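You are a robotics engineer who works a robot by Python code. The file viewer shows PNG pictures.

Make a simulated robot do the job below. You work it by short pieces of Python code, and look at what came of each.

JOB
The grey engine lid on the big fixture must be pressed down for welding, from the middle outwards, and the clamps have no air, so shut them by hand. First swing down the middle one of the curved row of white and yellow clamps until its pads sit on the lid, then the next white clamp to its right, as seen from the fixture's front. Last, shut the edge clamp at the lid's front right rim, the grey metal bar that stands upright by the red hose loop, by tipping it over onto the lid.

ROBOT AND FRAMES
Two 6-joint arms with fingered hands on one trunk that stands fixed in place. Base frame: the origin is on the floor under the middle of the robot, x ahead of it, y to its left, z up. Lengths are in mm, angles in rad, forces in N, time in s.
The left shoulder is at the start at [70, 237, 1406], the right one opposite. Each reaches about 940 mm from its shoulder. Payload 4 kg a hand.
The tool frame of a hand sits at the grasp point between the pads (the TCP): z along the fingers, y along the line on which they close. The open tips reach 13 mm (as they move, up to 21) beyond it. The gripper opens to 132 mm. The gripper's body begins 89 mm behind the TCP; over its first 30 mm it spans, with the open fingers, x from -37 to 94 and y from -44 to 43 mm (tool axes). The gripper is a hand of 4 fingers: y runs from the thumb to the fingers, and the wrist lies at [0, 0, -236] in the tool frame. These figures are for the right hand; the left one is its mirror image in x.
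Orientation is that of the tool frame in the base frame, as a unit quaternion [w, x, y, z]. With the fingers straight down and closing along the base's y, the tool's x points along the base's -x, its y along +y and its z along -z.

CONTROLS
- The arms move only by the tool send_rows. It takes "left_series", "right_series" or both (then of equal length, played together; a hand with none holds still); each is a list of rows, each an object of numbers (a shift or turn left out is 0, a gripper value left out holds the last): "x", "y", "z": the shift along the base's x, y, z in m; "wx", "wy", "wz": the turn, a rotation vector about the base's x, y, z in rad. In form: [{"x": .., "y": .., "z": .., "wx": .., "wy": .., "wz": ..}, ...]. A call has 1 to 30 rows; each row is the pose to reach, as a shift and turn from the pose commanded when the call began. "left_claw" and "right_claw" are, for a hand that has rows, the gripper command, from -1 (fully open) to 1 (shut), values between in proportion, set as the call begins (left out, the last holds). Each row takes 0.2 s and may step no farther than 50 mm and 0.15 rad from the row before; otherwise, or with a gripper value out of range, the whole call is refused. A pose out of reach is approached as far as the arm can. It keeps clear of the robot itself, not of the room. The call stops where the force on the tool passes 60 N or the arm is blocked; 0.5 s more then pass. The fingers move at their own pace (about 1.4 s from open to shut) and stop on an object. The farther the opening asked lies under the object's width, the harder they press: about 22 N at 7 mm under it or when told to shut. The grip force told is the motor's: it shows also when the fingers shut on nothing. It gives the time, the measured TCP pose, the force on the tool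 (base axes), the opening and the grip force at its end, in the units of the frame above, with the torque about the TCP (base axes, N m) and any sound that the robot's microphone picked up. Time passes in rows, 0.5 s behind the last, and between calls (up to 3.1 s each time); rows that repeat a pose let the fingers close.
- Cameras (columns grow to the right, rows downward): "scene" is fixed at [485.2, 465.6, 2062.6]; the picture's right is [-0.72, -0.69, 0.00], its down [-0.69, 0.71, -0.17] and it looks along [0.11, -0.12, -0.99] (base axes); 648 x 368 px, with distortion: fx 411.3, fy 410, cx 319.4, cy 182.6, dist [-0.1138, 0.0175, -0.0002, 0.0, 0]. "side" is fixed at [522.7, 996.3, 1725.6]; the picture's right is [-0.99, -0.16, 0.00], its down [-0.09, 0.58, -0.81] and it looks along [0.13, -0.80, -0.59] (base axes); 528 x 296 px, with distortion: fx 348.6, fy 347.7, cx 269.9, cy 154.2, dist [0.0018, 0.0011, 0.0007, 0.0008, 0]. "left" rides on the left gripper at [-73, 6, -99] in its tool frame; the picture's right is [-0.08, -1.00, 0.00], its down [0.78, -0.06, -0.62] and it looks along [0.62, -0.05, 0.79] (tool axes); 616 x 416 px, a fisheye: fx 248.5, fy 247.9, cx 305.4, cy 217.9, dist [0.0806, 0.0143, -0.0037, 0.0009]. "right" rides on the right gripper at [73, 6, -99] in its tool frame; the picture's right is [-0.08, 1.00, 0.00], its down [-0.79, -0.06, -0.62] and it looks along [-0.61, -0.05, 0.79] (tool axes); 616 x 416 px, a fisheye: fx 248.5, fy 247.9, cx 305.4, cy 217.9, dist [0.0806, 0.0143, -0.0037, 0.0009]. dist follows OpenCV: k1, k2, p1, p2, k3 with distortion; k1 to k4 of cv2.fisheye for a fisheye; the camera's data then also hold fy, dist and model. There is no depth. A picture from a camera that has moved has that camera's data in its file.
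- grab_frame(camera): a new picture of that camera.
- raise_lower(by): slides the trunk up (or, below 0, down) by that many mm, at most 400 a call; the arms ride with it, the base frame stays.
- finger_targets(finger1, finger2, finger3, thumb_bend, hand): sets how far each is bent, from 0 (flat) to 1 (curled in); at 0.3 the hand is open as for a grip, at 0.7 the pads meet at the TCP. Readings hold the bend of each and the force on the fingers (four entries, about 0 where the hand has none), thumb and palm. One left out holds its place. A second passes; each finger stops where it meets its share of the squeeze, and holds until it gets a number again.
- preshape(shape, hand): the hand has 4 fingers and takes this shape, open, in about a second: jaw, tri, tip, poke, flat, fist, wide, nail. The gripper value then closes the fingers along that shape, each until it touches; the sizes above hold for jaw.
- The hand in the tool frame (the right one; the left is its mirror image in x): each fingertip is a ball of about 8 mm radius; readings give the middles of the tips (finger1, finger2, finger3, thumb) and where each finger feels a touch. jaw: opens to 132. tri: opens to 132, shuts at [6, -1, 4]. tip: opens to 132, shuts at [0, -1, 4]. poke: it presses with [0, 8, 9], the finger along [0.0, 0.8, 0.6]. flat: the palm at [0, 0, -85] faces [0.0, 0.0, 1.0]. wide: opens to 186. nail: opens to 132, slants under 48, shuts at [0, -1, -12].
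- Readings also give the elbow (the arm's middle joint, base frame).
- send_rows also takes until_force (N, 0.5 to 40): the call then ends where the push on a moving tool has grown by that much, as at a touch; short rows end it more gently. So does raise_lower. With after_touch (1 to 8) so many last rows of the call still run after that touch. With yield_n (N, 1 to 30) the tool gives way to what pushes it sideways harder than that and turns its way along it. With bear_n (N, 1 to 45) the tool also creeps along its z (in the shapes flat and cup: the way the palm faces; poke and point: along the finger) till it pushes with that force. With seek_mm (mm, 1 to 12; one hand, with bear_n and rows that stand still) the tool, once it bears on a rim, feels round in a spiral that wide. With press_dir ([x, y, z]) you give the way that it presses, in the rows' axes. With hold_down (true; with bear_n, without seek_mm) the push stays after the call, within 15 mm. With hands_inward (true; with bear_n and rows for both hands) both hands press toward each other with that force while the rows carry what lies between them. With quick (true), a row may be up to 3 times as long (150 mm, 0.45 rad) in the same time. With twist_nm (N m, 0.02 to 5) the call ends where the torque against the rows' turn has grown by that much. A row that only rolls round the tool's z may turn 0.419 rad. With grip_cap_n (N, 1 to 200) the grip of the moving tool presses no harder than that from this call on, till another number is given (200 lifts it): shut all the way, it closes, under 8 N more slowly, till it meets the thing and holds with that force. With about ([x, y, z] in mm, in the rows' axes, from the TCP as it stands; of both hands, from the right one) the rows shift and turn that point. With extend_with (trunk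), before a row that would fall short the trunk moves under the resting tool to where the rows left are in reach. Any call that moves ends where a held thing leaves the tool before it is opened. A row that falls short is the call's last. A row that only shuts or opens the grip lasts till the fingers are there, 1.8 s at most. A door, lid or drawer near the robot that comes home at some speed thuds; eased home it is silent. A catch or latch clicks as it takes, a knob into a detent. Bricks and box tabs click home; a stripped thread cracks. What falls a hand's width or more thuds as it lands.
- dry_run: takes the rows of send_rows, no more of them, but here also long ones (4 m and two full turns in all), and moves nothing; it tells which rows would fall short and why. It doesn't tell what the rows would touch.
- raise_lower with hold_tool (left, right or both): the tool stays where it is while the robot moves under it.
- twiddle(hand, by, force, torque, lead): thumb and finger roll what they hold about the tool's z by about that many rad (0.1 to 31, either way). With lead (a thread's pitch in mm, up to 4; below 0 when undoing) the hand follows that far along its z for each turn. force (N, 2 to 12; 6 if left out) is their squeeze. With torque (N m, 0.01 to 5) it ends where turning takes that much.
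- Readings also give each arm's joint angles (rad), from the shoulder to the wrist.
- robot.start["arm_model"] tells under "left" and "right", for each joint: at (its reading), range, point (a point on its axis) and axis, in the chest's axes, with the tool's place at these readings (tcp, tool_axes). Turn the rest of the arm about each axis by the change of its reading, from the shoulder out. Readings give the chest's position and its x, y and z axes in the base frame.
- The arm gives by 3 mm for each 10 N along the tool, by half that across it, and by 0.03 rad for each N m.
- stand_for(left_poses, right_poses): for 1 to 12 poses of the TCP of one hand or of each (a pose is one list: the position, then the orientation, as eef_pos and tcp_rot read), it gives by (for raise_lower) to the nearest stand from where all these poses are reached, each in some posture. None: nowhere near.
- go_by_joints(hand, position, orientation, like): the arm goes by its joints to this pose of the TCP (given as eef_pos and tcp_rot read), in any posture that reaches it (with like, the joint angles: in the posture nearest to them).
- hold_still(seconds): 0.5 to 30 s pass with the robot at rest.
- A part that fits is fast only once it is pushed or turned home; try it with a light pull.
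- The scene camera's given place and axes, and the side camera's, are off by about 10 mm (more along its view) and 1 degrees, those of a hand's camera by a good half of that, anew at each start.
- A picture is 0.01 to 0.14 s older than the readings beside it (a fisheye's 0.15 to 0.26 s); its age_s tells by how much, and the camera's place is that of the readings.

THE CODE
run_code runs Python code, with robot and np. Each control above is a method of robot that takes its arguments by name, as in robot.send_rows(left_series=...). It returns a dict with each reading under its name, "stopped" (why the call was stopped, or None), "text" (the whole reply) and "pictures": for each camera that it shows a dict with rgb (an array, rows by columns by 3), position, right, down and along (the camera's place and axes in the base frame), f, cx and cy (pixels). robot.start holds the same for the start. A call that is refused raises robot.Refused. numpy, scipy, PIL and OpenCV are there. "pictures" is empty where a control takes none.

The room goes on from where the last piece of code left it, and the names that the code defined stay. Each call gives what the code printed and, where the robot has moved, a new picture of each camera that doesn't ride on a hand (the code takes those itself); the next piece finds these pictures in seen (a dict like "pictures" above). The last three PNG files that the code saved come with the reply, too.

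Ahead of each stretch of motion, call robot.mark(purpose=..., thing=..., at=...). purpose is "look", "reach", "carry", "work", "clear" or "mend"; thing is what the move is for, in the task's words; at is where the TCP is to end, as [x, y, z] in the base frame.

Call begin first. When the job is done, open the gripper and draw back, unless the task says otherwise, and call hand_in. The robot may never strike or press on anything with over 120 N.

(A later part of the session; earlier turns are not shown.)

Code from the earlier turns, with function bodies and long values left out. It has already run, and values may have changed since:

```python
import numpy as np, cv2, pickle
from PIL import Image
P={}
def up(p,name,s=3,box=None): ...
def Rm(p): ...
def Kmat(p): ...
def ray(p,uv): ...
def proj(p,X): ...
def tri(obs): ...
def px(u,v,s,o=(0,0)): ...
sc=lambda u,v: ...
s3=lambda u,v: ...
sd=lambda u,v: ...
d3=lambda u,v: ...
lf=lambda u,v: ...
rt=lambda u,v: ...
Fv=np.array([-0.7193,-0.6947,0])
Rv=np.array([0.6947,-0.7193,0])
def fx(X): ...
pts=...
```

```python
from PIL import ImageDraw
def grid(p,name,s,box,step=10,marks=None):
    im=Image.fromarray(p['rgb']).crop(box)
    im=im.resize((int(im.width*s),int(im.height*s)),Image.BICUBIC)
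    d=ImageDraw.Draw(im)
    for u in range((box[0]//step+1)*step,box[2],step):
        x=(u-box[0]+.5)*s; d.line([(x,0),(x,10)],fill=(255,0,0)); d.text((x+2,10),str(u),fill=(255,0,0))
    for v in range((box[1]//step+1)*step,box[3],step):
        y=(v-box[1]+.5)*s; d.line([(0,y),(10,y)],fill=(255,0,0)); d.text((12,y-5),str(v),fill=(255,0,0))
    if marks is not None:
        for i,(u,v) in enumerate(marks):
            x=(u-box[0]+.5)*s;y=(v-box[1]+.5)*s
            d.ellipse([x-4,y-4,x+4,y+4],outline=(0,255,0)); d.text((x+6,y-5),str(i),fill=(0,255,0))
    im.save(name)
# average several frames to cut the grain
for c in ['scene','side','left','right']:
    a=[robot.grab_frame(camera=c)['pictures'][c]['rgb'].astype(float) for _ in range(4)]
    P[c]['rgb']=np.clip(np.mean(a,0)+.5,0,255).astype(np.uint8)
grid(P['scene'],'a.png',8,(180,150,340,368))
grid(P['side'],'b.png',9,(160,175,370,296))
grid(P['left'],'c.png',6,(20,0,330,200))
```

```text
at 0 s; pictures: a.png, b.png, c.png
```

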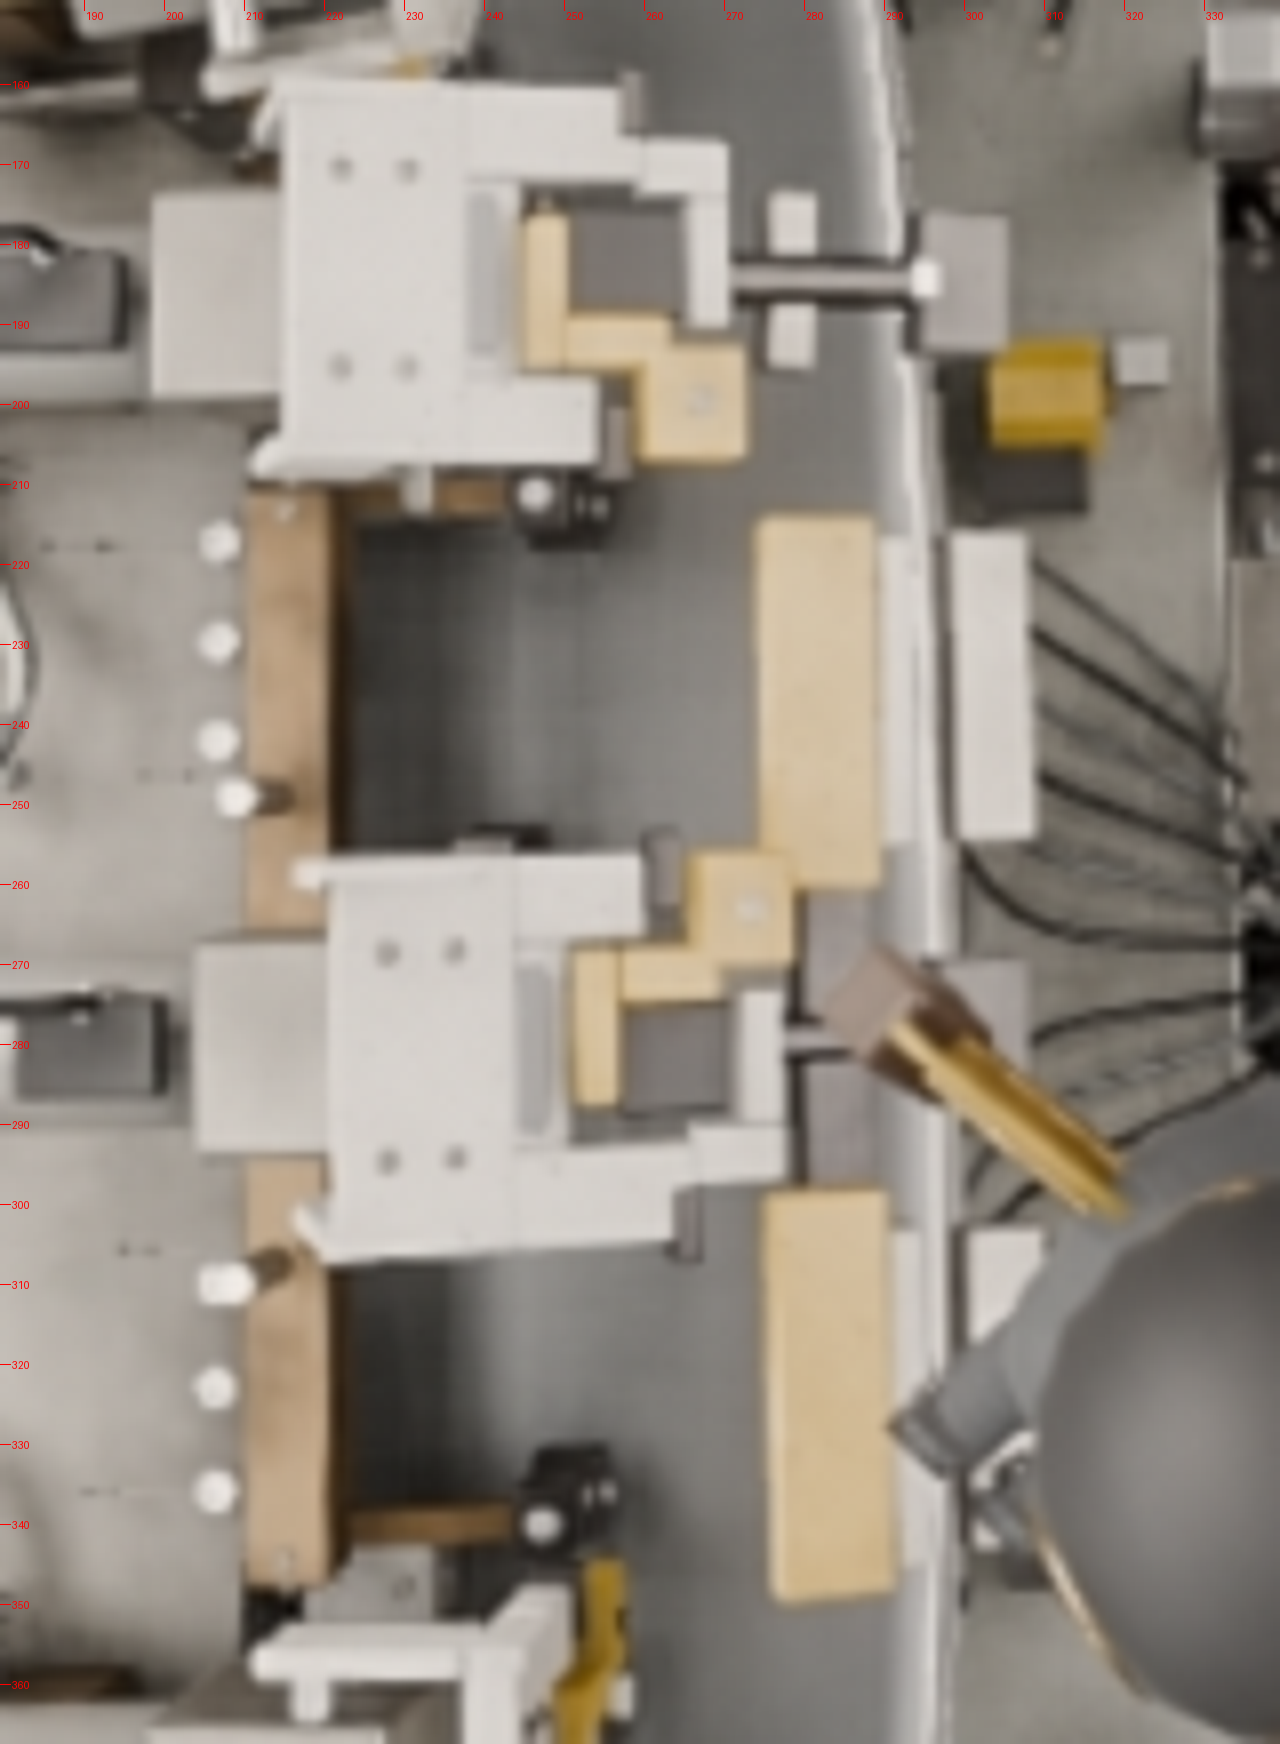

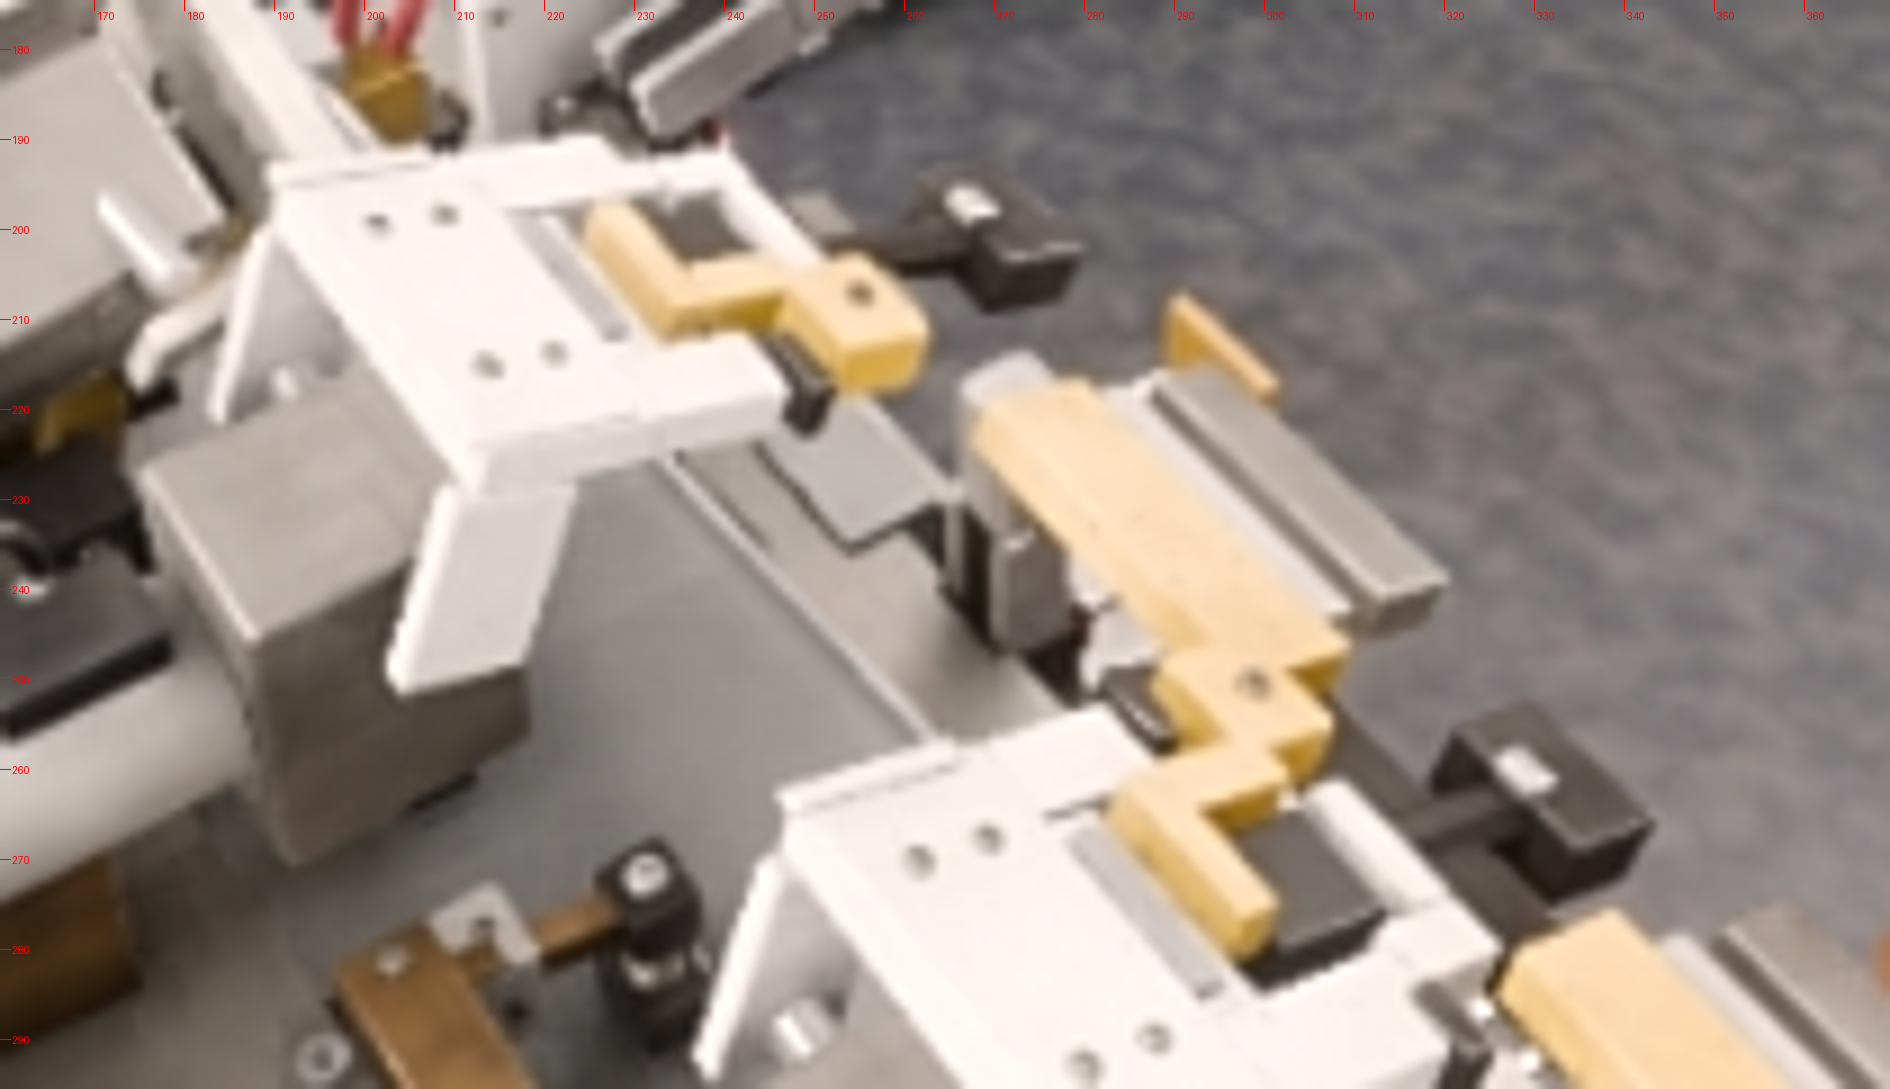

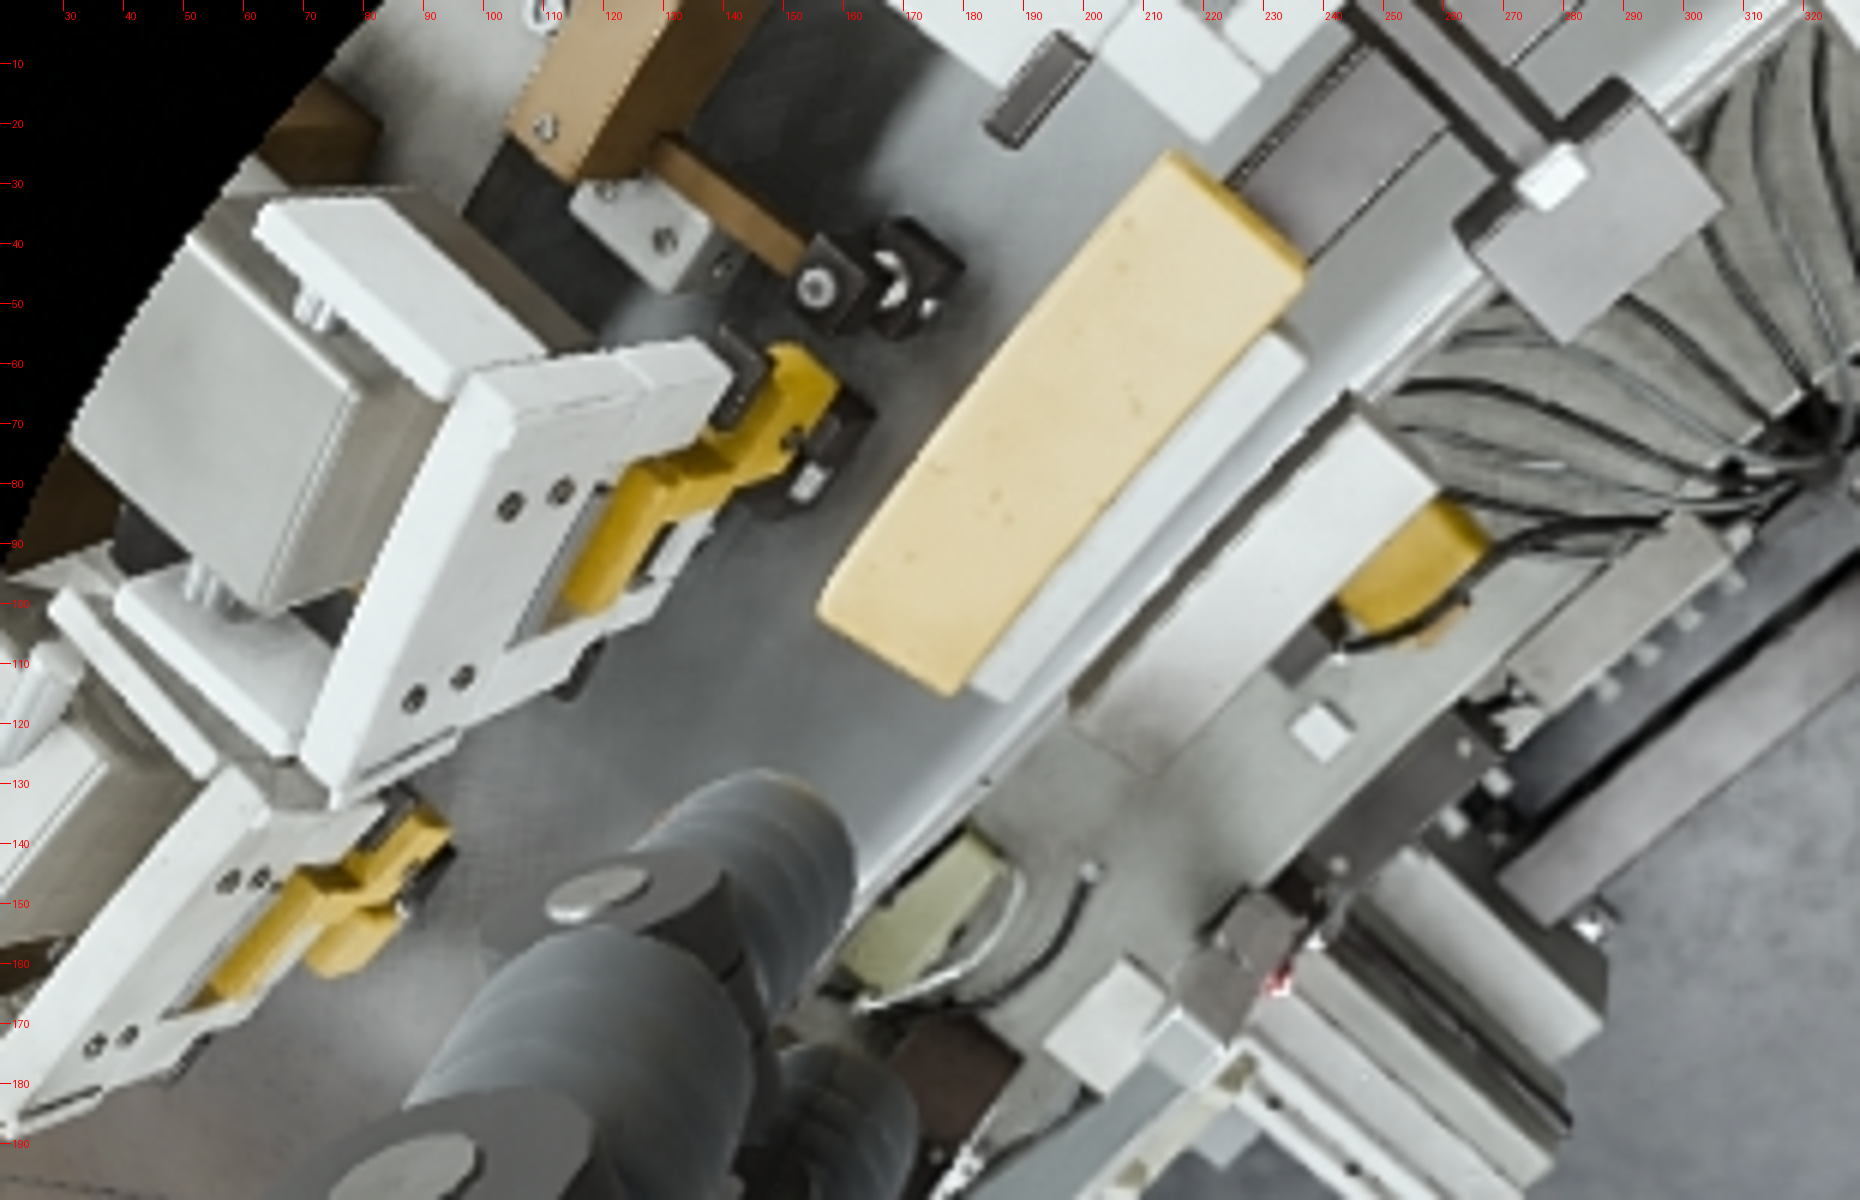

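```python
grid(P['right'],'a.png',7,(230,10,490,220))
grid(P['side'],'b.png',14,(185,130,285,205))
grid(P['scene'],'c.png',11,(265,10,430,175))
```

```text
at 0 s; pictures: a.png, b.png, c.png
```

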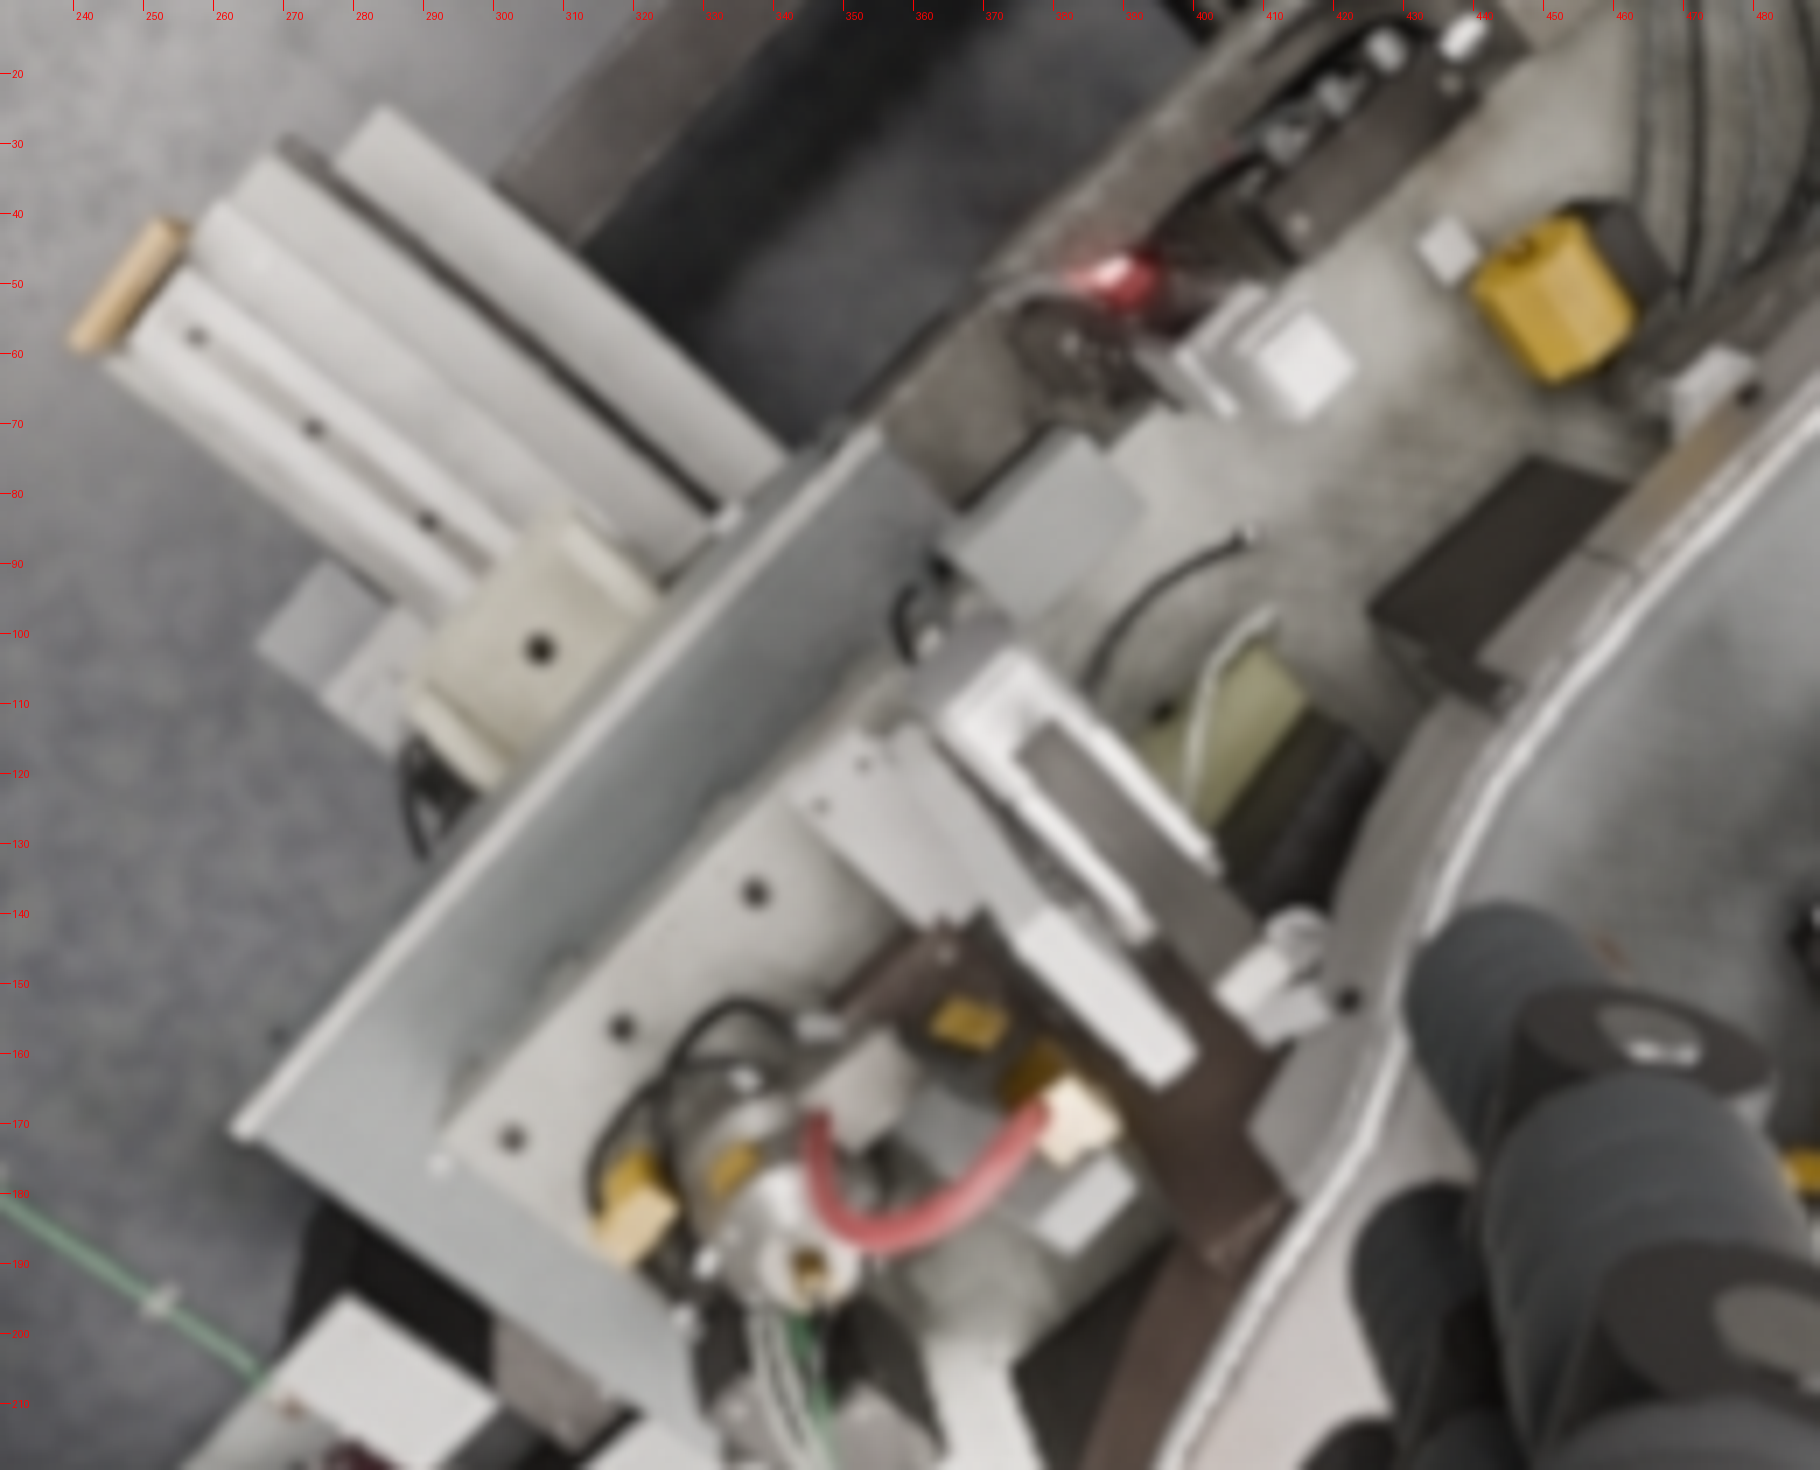

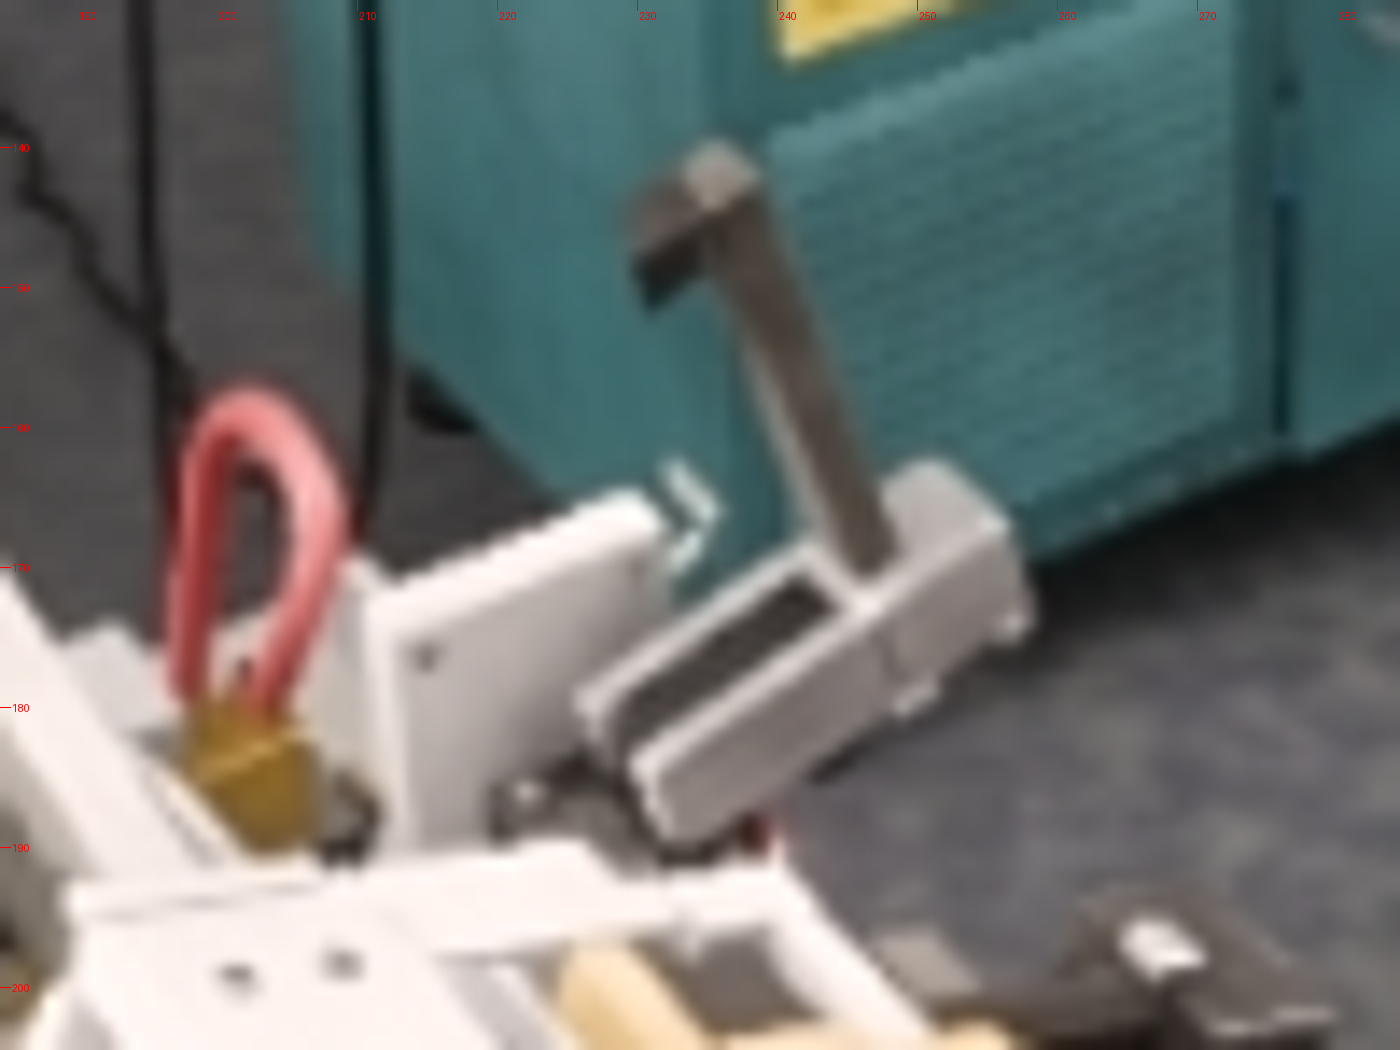

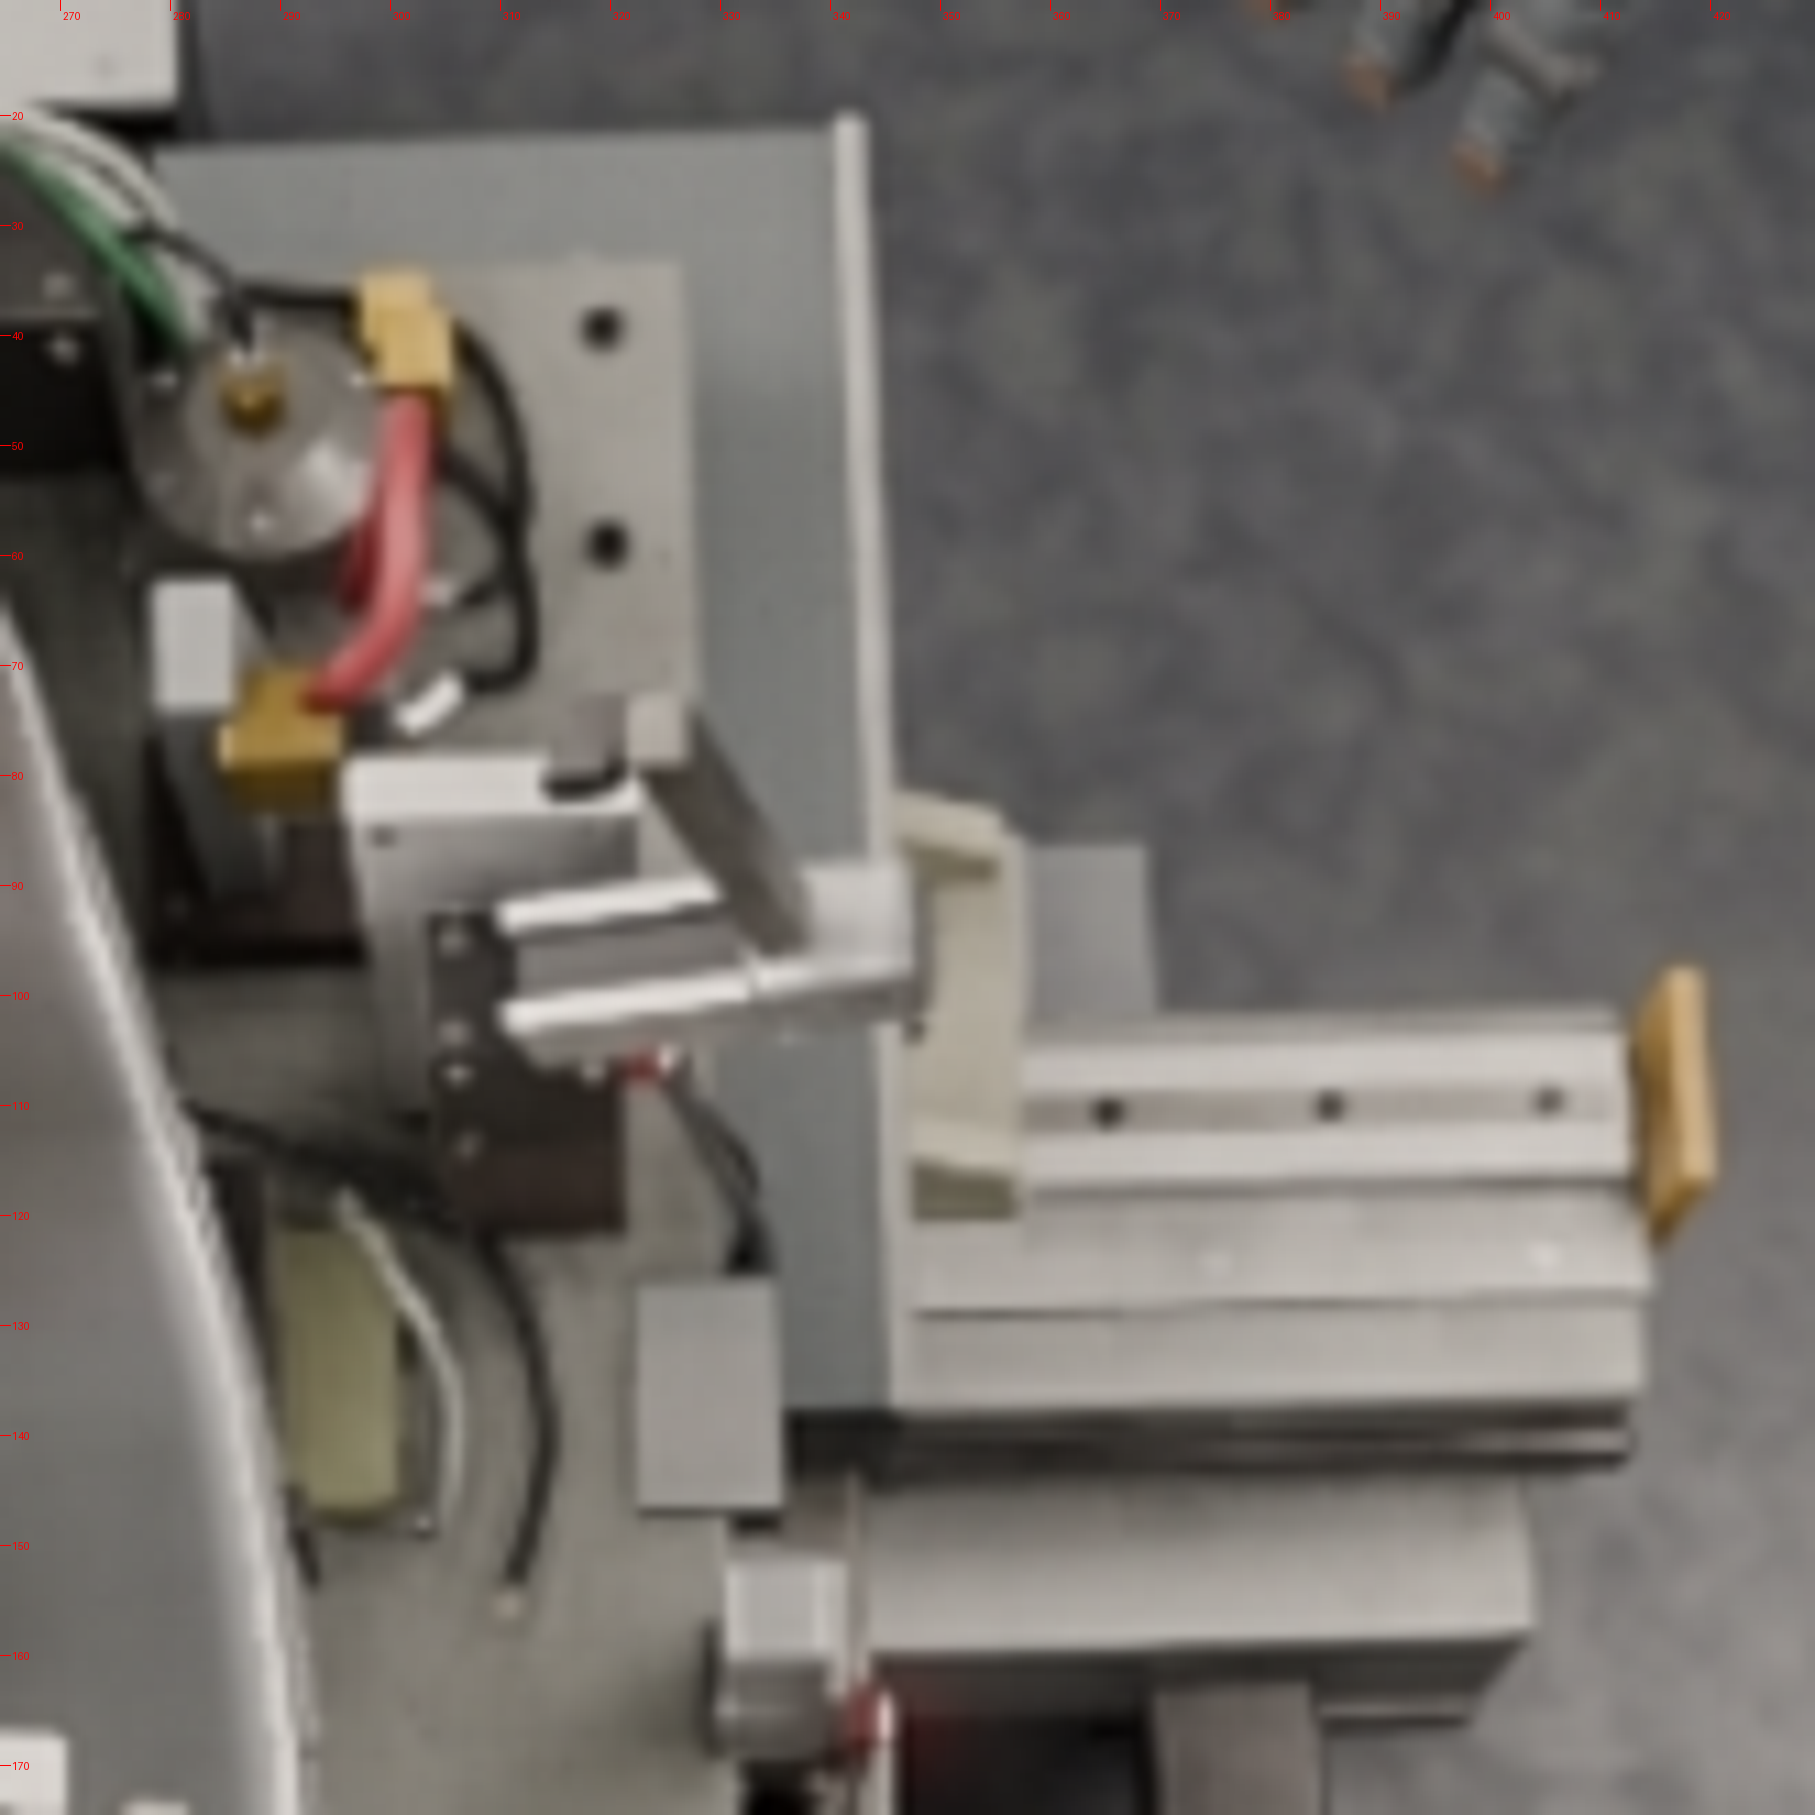

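```python
from scipy.optimize import least_squares
from scipy.spatial.transform import Rotation as Rot
import copy
def q2R(q): return Rot.from_quat([q[1],q[2],q[3],q[0]]).as_matrix()
def R2q(R):
    q=Rot.from_matrix(R).as_quat(); return [q[3],q[0],q[1],q[2]]
S=robot.start
views={'scene':('scene',P['scene']),'side':('side',P['side']),'left':('left',P['left']),'right':('right',P['right'])}
def mk(v,s,o=(0,0)): return lambda u,w:(v,px(u,w,s,o))
sc=mk('scene',7,(150,10));s3=mk('scene',3);sd=mk('side',6,(20,110));d3=mk('side',3);lf=mk('left',2.5);rt=mk('right',2.5)
sa=mk('scene',8,(180,150));db=mk('side',9,(160,175));lc=mk('left',6,(20,0))
ra=mk('right',7,(230,10));sb=mk('side',14,(185,130));scc=mk('scene',11,(265,10))
M={
'Bh1':[sa(342,167),db(377,222)],'Bh2':[sa(407,169),db(445,214)],'Bh3':[sa(342,367),db(488,364)],'Bh4':[sa(407,368),db(555,352)],
'Ah1':[sa(387,953),db(919,860)],'Ah2':[sa(455,950),db(988,838)],'Ah3':[sa(388,1161),db(1083,1064)],'Ah4':[sa(456,1158),db(1155,1039)],
'Byel':[sa(700,401),db(860,292)],'Btip':[sa(925,277),db(971,203)],
'Ayel':[sa(751,909),db(1254,683)],'Atip':[db(1526,768),lc(1552,176)],
'AtipFR':[sa(1028,962),db(1533,702),lc(1722,205)],'AtipFL':[db(1655,822),lc(1563,343)],
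'BtipFL':[sa(1008,350),db(1083,247)],
'YL_rr':[sa(765,1192),lc(1168,152)],'YL_fr':[sa(886,1192),lc(1304,278),db(1613,910)],'YL_fl':[sa(893,1588),lc(951,696)],'YL_rl':[sa(772,1602),lc(817,610)],
'YR_fr':[sa(873,515),db(1083,380)],'YR_fl':[sa(880,885),db(1347,647)],
'WL_fr':[sa(1042,1228),lc(1440,490)],
'WR_fl':[sa(1035,836),db(1447,577)],
'boltL':[sa(541,1524),lc(815,288)],'boltR':[sa(535,493),db(646,874)],
'scrL':[sa(286,1562),lc(545,128)],'scrR':[sa(287,511),db(392,962)],'brk':[sa(404,1586),lc(665,241)],
'sl1':[scc(1107,1111),ra(428,521)],'sl2':[scc(1330,1106),ra(314,428)],'sl3':[scc(1548,1101),ra(196,336)],
'ph1':[scc(602,328),ra(512,1138)],'ph2':[scc(607,544),ra(622,1027)],
'pcorner':[scc(850,120),ra(242,1128)],'brass':[scc(252,400),ra(811,1268)],
'cable':[scc(509,1604),ra(1246,538)],'sq':[sa(1141,362),ra(1448,250)],
'bartop':[scc(657,730),sb(718,177),ra(1252,978)],
'plscr':[scc(383,836),sb(427,657)],
}
known={}
for h,cam,pp in [('left','side',[d3(1135,640),d3(1183,646),d3(1233,651)]),('right','side',[d3(783,144),d3(808,145),d3(833,147)])]:
    R=q2R(S[h+'_tcp_rot']);T=np.array(S[h+'_fingertips'])@R.T+S[h+'_eef_pos']
    print(h,np.round(T),proj(P['side'],T)*3,proj(P['scene'],T)*3)
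for k,o in M.items():
    X,e=tri([(views[v][1],uv) for v,uv in o]);print(k,np.round(fx(X)),e)
grid(P['side'],'a.png',12,(350,170,440,235))
grid(P['side'],'b.png',12,(235,10,305,70))
grid(P['scene'],'c.png',12,(365,0,430,40))
```

```text
left [[ 429.  602. 1347.]
 [ 406.  603. 1348.]
 [ 382.  602. 1348.]
 [ 405.  453. 1348.]] [[1118.556909    628.43744689]
 [1166.65949695  634.28798475]
 [1215.39266314  639.08850633]
 [1139.82309736  459.3919011 ]] [[ 861.45510971  997.31275436]
 [ 890.47612485 1027.34878054]
 [ 920.77104387 1056.48255698]
 [1074.91945064  834.87929432]]
right [[ 655.   96. 1406.]
 [ 678.   96. 1406.]
 [ 701.   97. 1406.]
 [ 678.  -52. 1407.]] [[823.61657892 145.50745943]
 [797.70310709 143.99521627]
 [771.43574346 142.73148342]
 [822.39166459  92.71866589]] [[1187.27284723   90.590898  ]
 [1158.08589075   65.68773216]
 [1128.15405214   41.21455793]
 [1316.54052526  -84.48154968]]
Bh1 [-879.  171. 1212.] [array([-0.1, -0.1]), array([0.1, 0. ])]
Bh2 [-862.  171. 1205.] [array([0.1, 0.1]), array([-0.2, -0. ])]
Bh3 [-877.  118. 1209.] [array([-0.1, -0.1]), array([0.2, 0. ])]
Bh4 [-861.  118. 1203.] [array([-0., -0.]), array([ 0., -0.])]
Ah1 [-864.  -35. 1192.] [array([-0., -0.]), array([0., 0.])]
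Ah2 [-847.  -35. 1186.] [array([0., 0.]), array([-0.1, -0. ])]
Ah3 [-863.  -89. 1191.] [array([-0.1, -0.1]), array([0.2, 0. ])]
Ah4 [-846.  -89. 1184.] [array([0., 0.]), array([-0.,  0.])]
Byel [-784.  111. 1184.] [array([0.3, 0.3]), array([-0.5, -0.1])]
Btip [-726.  150. 1152.] [array([0.5, 0.4]), array([-0.6, -0.1])]
Ayel [-771.  -25. 1168.] [array([0.3, 0.3]), array([-0.5, -0.1])]
Atip [-742.  -69. 1170.] [array([-4.5, -1.3]), array([-1.7,  8.5])]
AtipFR [-710.  -44. 1139.] [array([-5.6,  2.1]), array([-3.2, -0.7]), array([ 9.1, 12. ])]
AtipFL [-720.  -88. 1153.] [array([-4.5, -0.8]), array([-1.2,  7.8])]
BtipFL [-703.  131. 1138.] [array([0.5, 0.5]), array([-0.6, -0.1])]
YL_rr [-751.  -79. 1326.] [array([-0.5, -1.2]), array([-1.8,  4.6])]
YL_fr [-748. -105. 1168.] [array([-6.3,  2.9]), array([11.1, 11.2]), array([-3.3, -2. ])]
YL_fl [-741. -187. 1220.] [array([-6.2, -1.8]), array([ 7.2, 10.9])]
YL_rl [-767. -187. 1231.] [array([-4.8, -2.5]), array([ 4.8, 10.4])]
YR_fr [-739.   83. 1152.] [array([0.6, 0.6]), array([-0.9, -0.2])]
YR_fl [-737.  -18. 1150.] [array([0.2, 0.3]), array([-0.4, -0.1])]
WL_fr [-706. -105. 1205.] [array([-6.9,  0.5]), array([11. , 10.2])]
WR_fl [-695.   -6. 1133.] [array([0.5, 0.5]), array([-0.7, -0.1])]
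boltL [-833. -184. 1150.] [array([-2.4, -3. ]), array([0., 7.])]
boltR [-859.  103. 1022.] [array([-0.2, -0.2]), array([0.3, 0.1])]
scrL [-899. -194. 1159.] [array([-1.5, -2.7]), array([-0.6,  5.6])]
scrR [-931.   94. 1055.] [array([-0.5, -0.4]), array([0.7, 0.1])]
brk [-872. -204. 1139.] [array([-2. , -2.9]), array([-0.2,  6.3])]
sl1 [-499.  530.  575.] [array([-0.1, -0.1]), array([-0. , -0.2])]
sl2 [-425.  529.  587.] [array([-0.4, -0.2]), array([-0.2, -0.5])]
sl3 [-352.  528.  594.] [array([-0.6, -0.3]), array([-0.3, -0.7])]
ph1 [-671.  660.  869.] [array([0.5, 1.4]), array([-0.4,  1.6])]
ph2 [-670.  591.  872.] [array([0.6, 1.1]), array([-0.2,  1.3])]
pcorner [-595.  759.  813.] [array([0.6, 1.8]), array([-0.6,  1.9])]
brass [-765.  593.  950.] [array([0.6, 1.5]), array([-0.5,  1.7])]
cable [-700.  288.  862.] [array([-0.6, -0.5]), array([-0. , -0.9])]
sq [-667.  167.  871.] [array([-0.9, -0.6]), array([-0.1, -1.4])]
bartop [-665.  402. 1153.] [array([-1.6,  3.5]), array([-0.4, -2.1]), array([-3.3,  0.1])]
plscr [-726.  444. 1014.] [array([0.4, 0.3]), array([-0.4, -0.1])]
at 0 s; pictures: a.png, b.png, c.png
```

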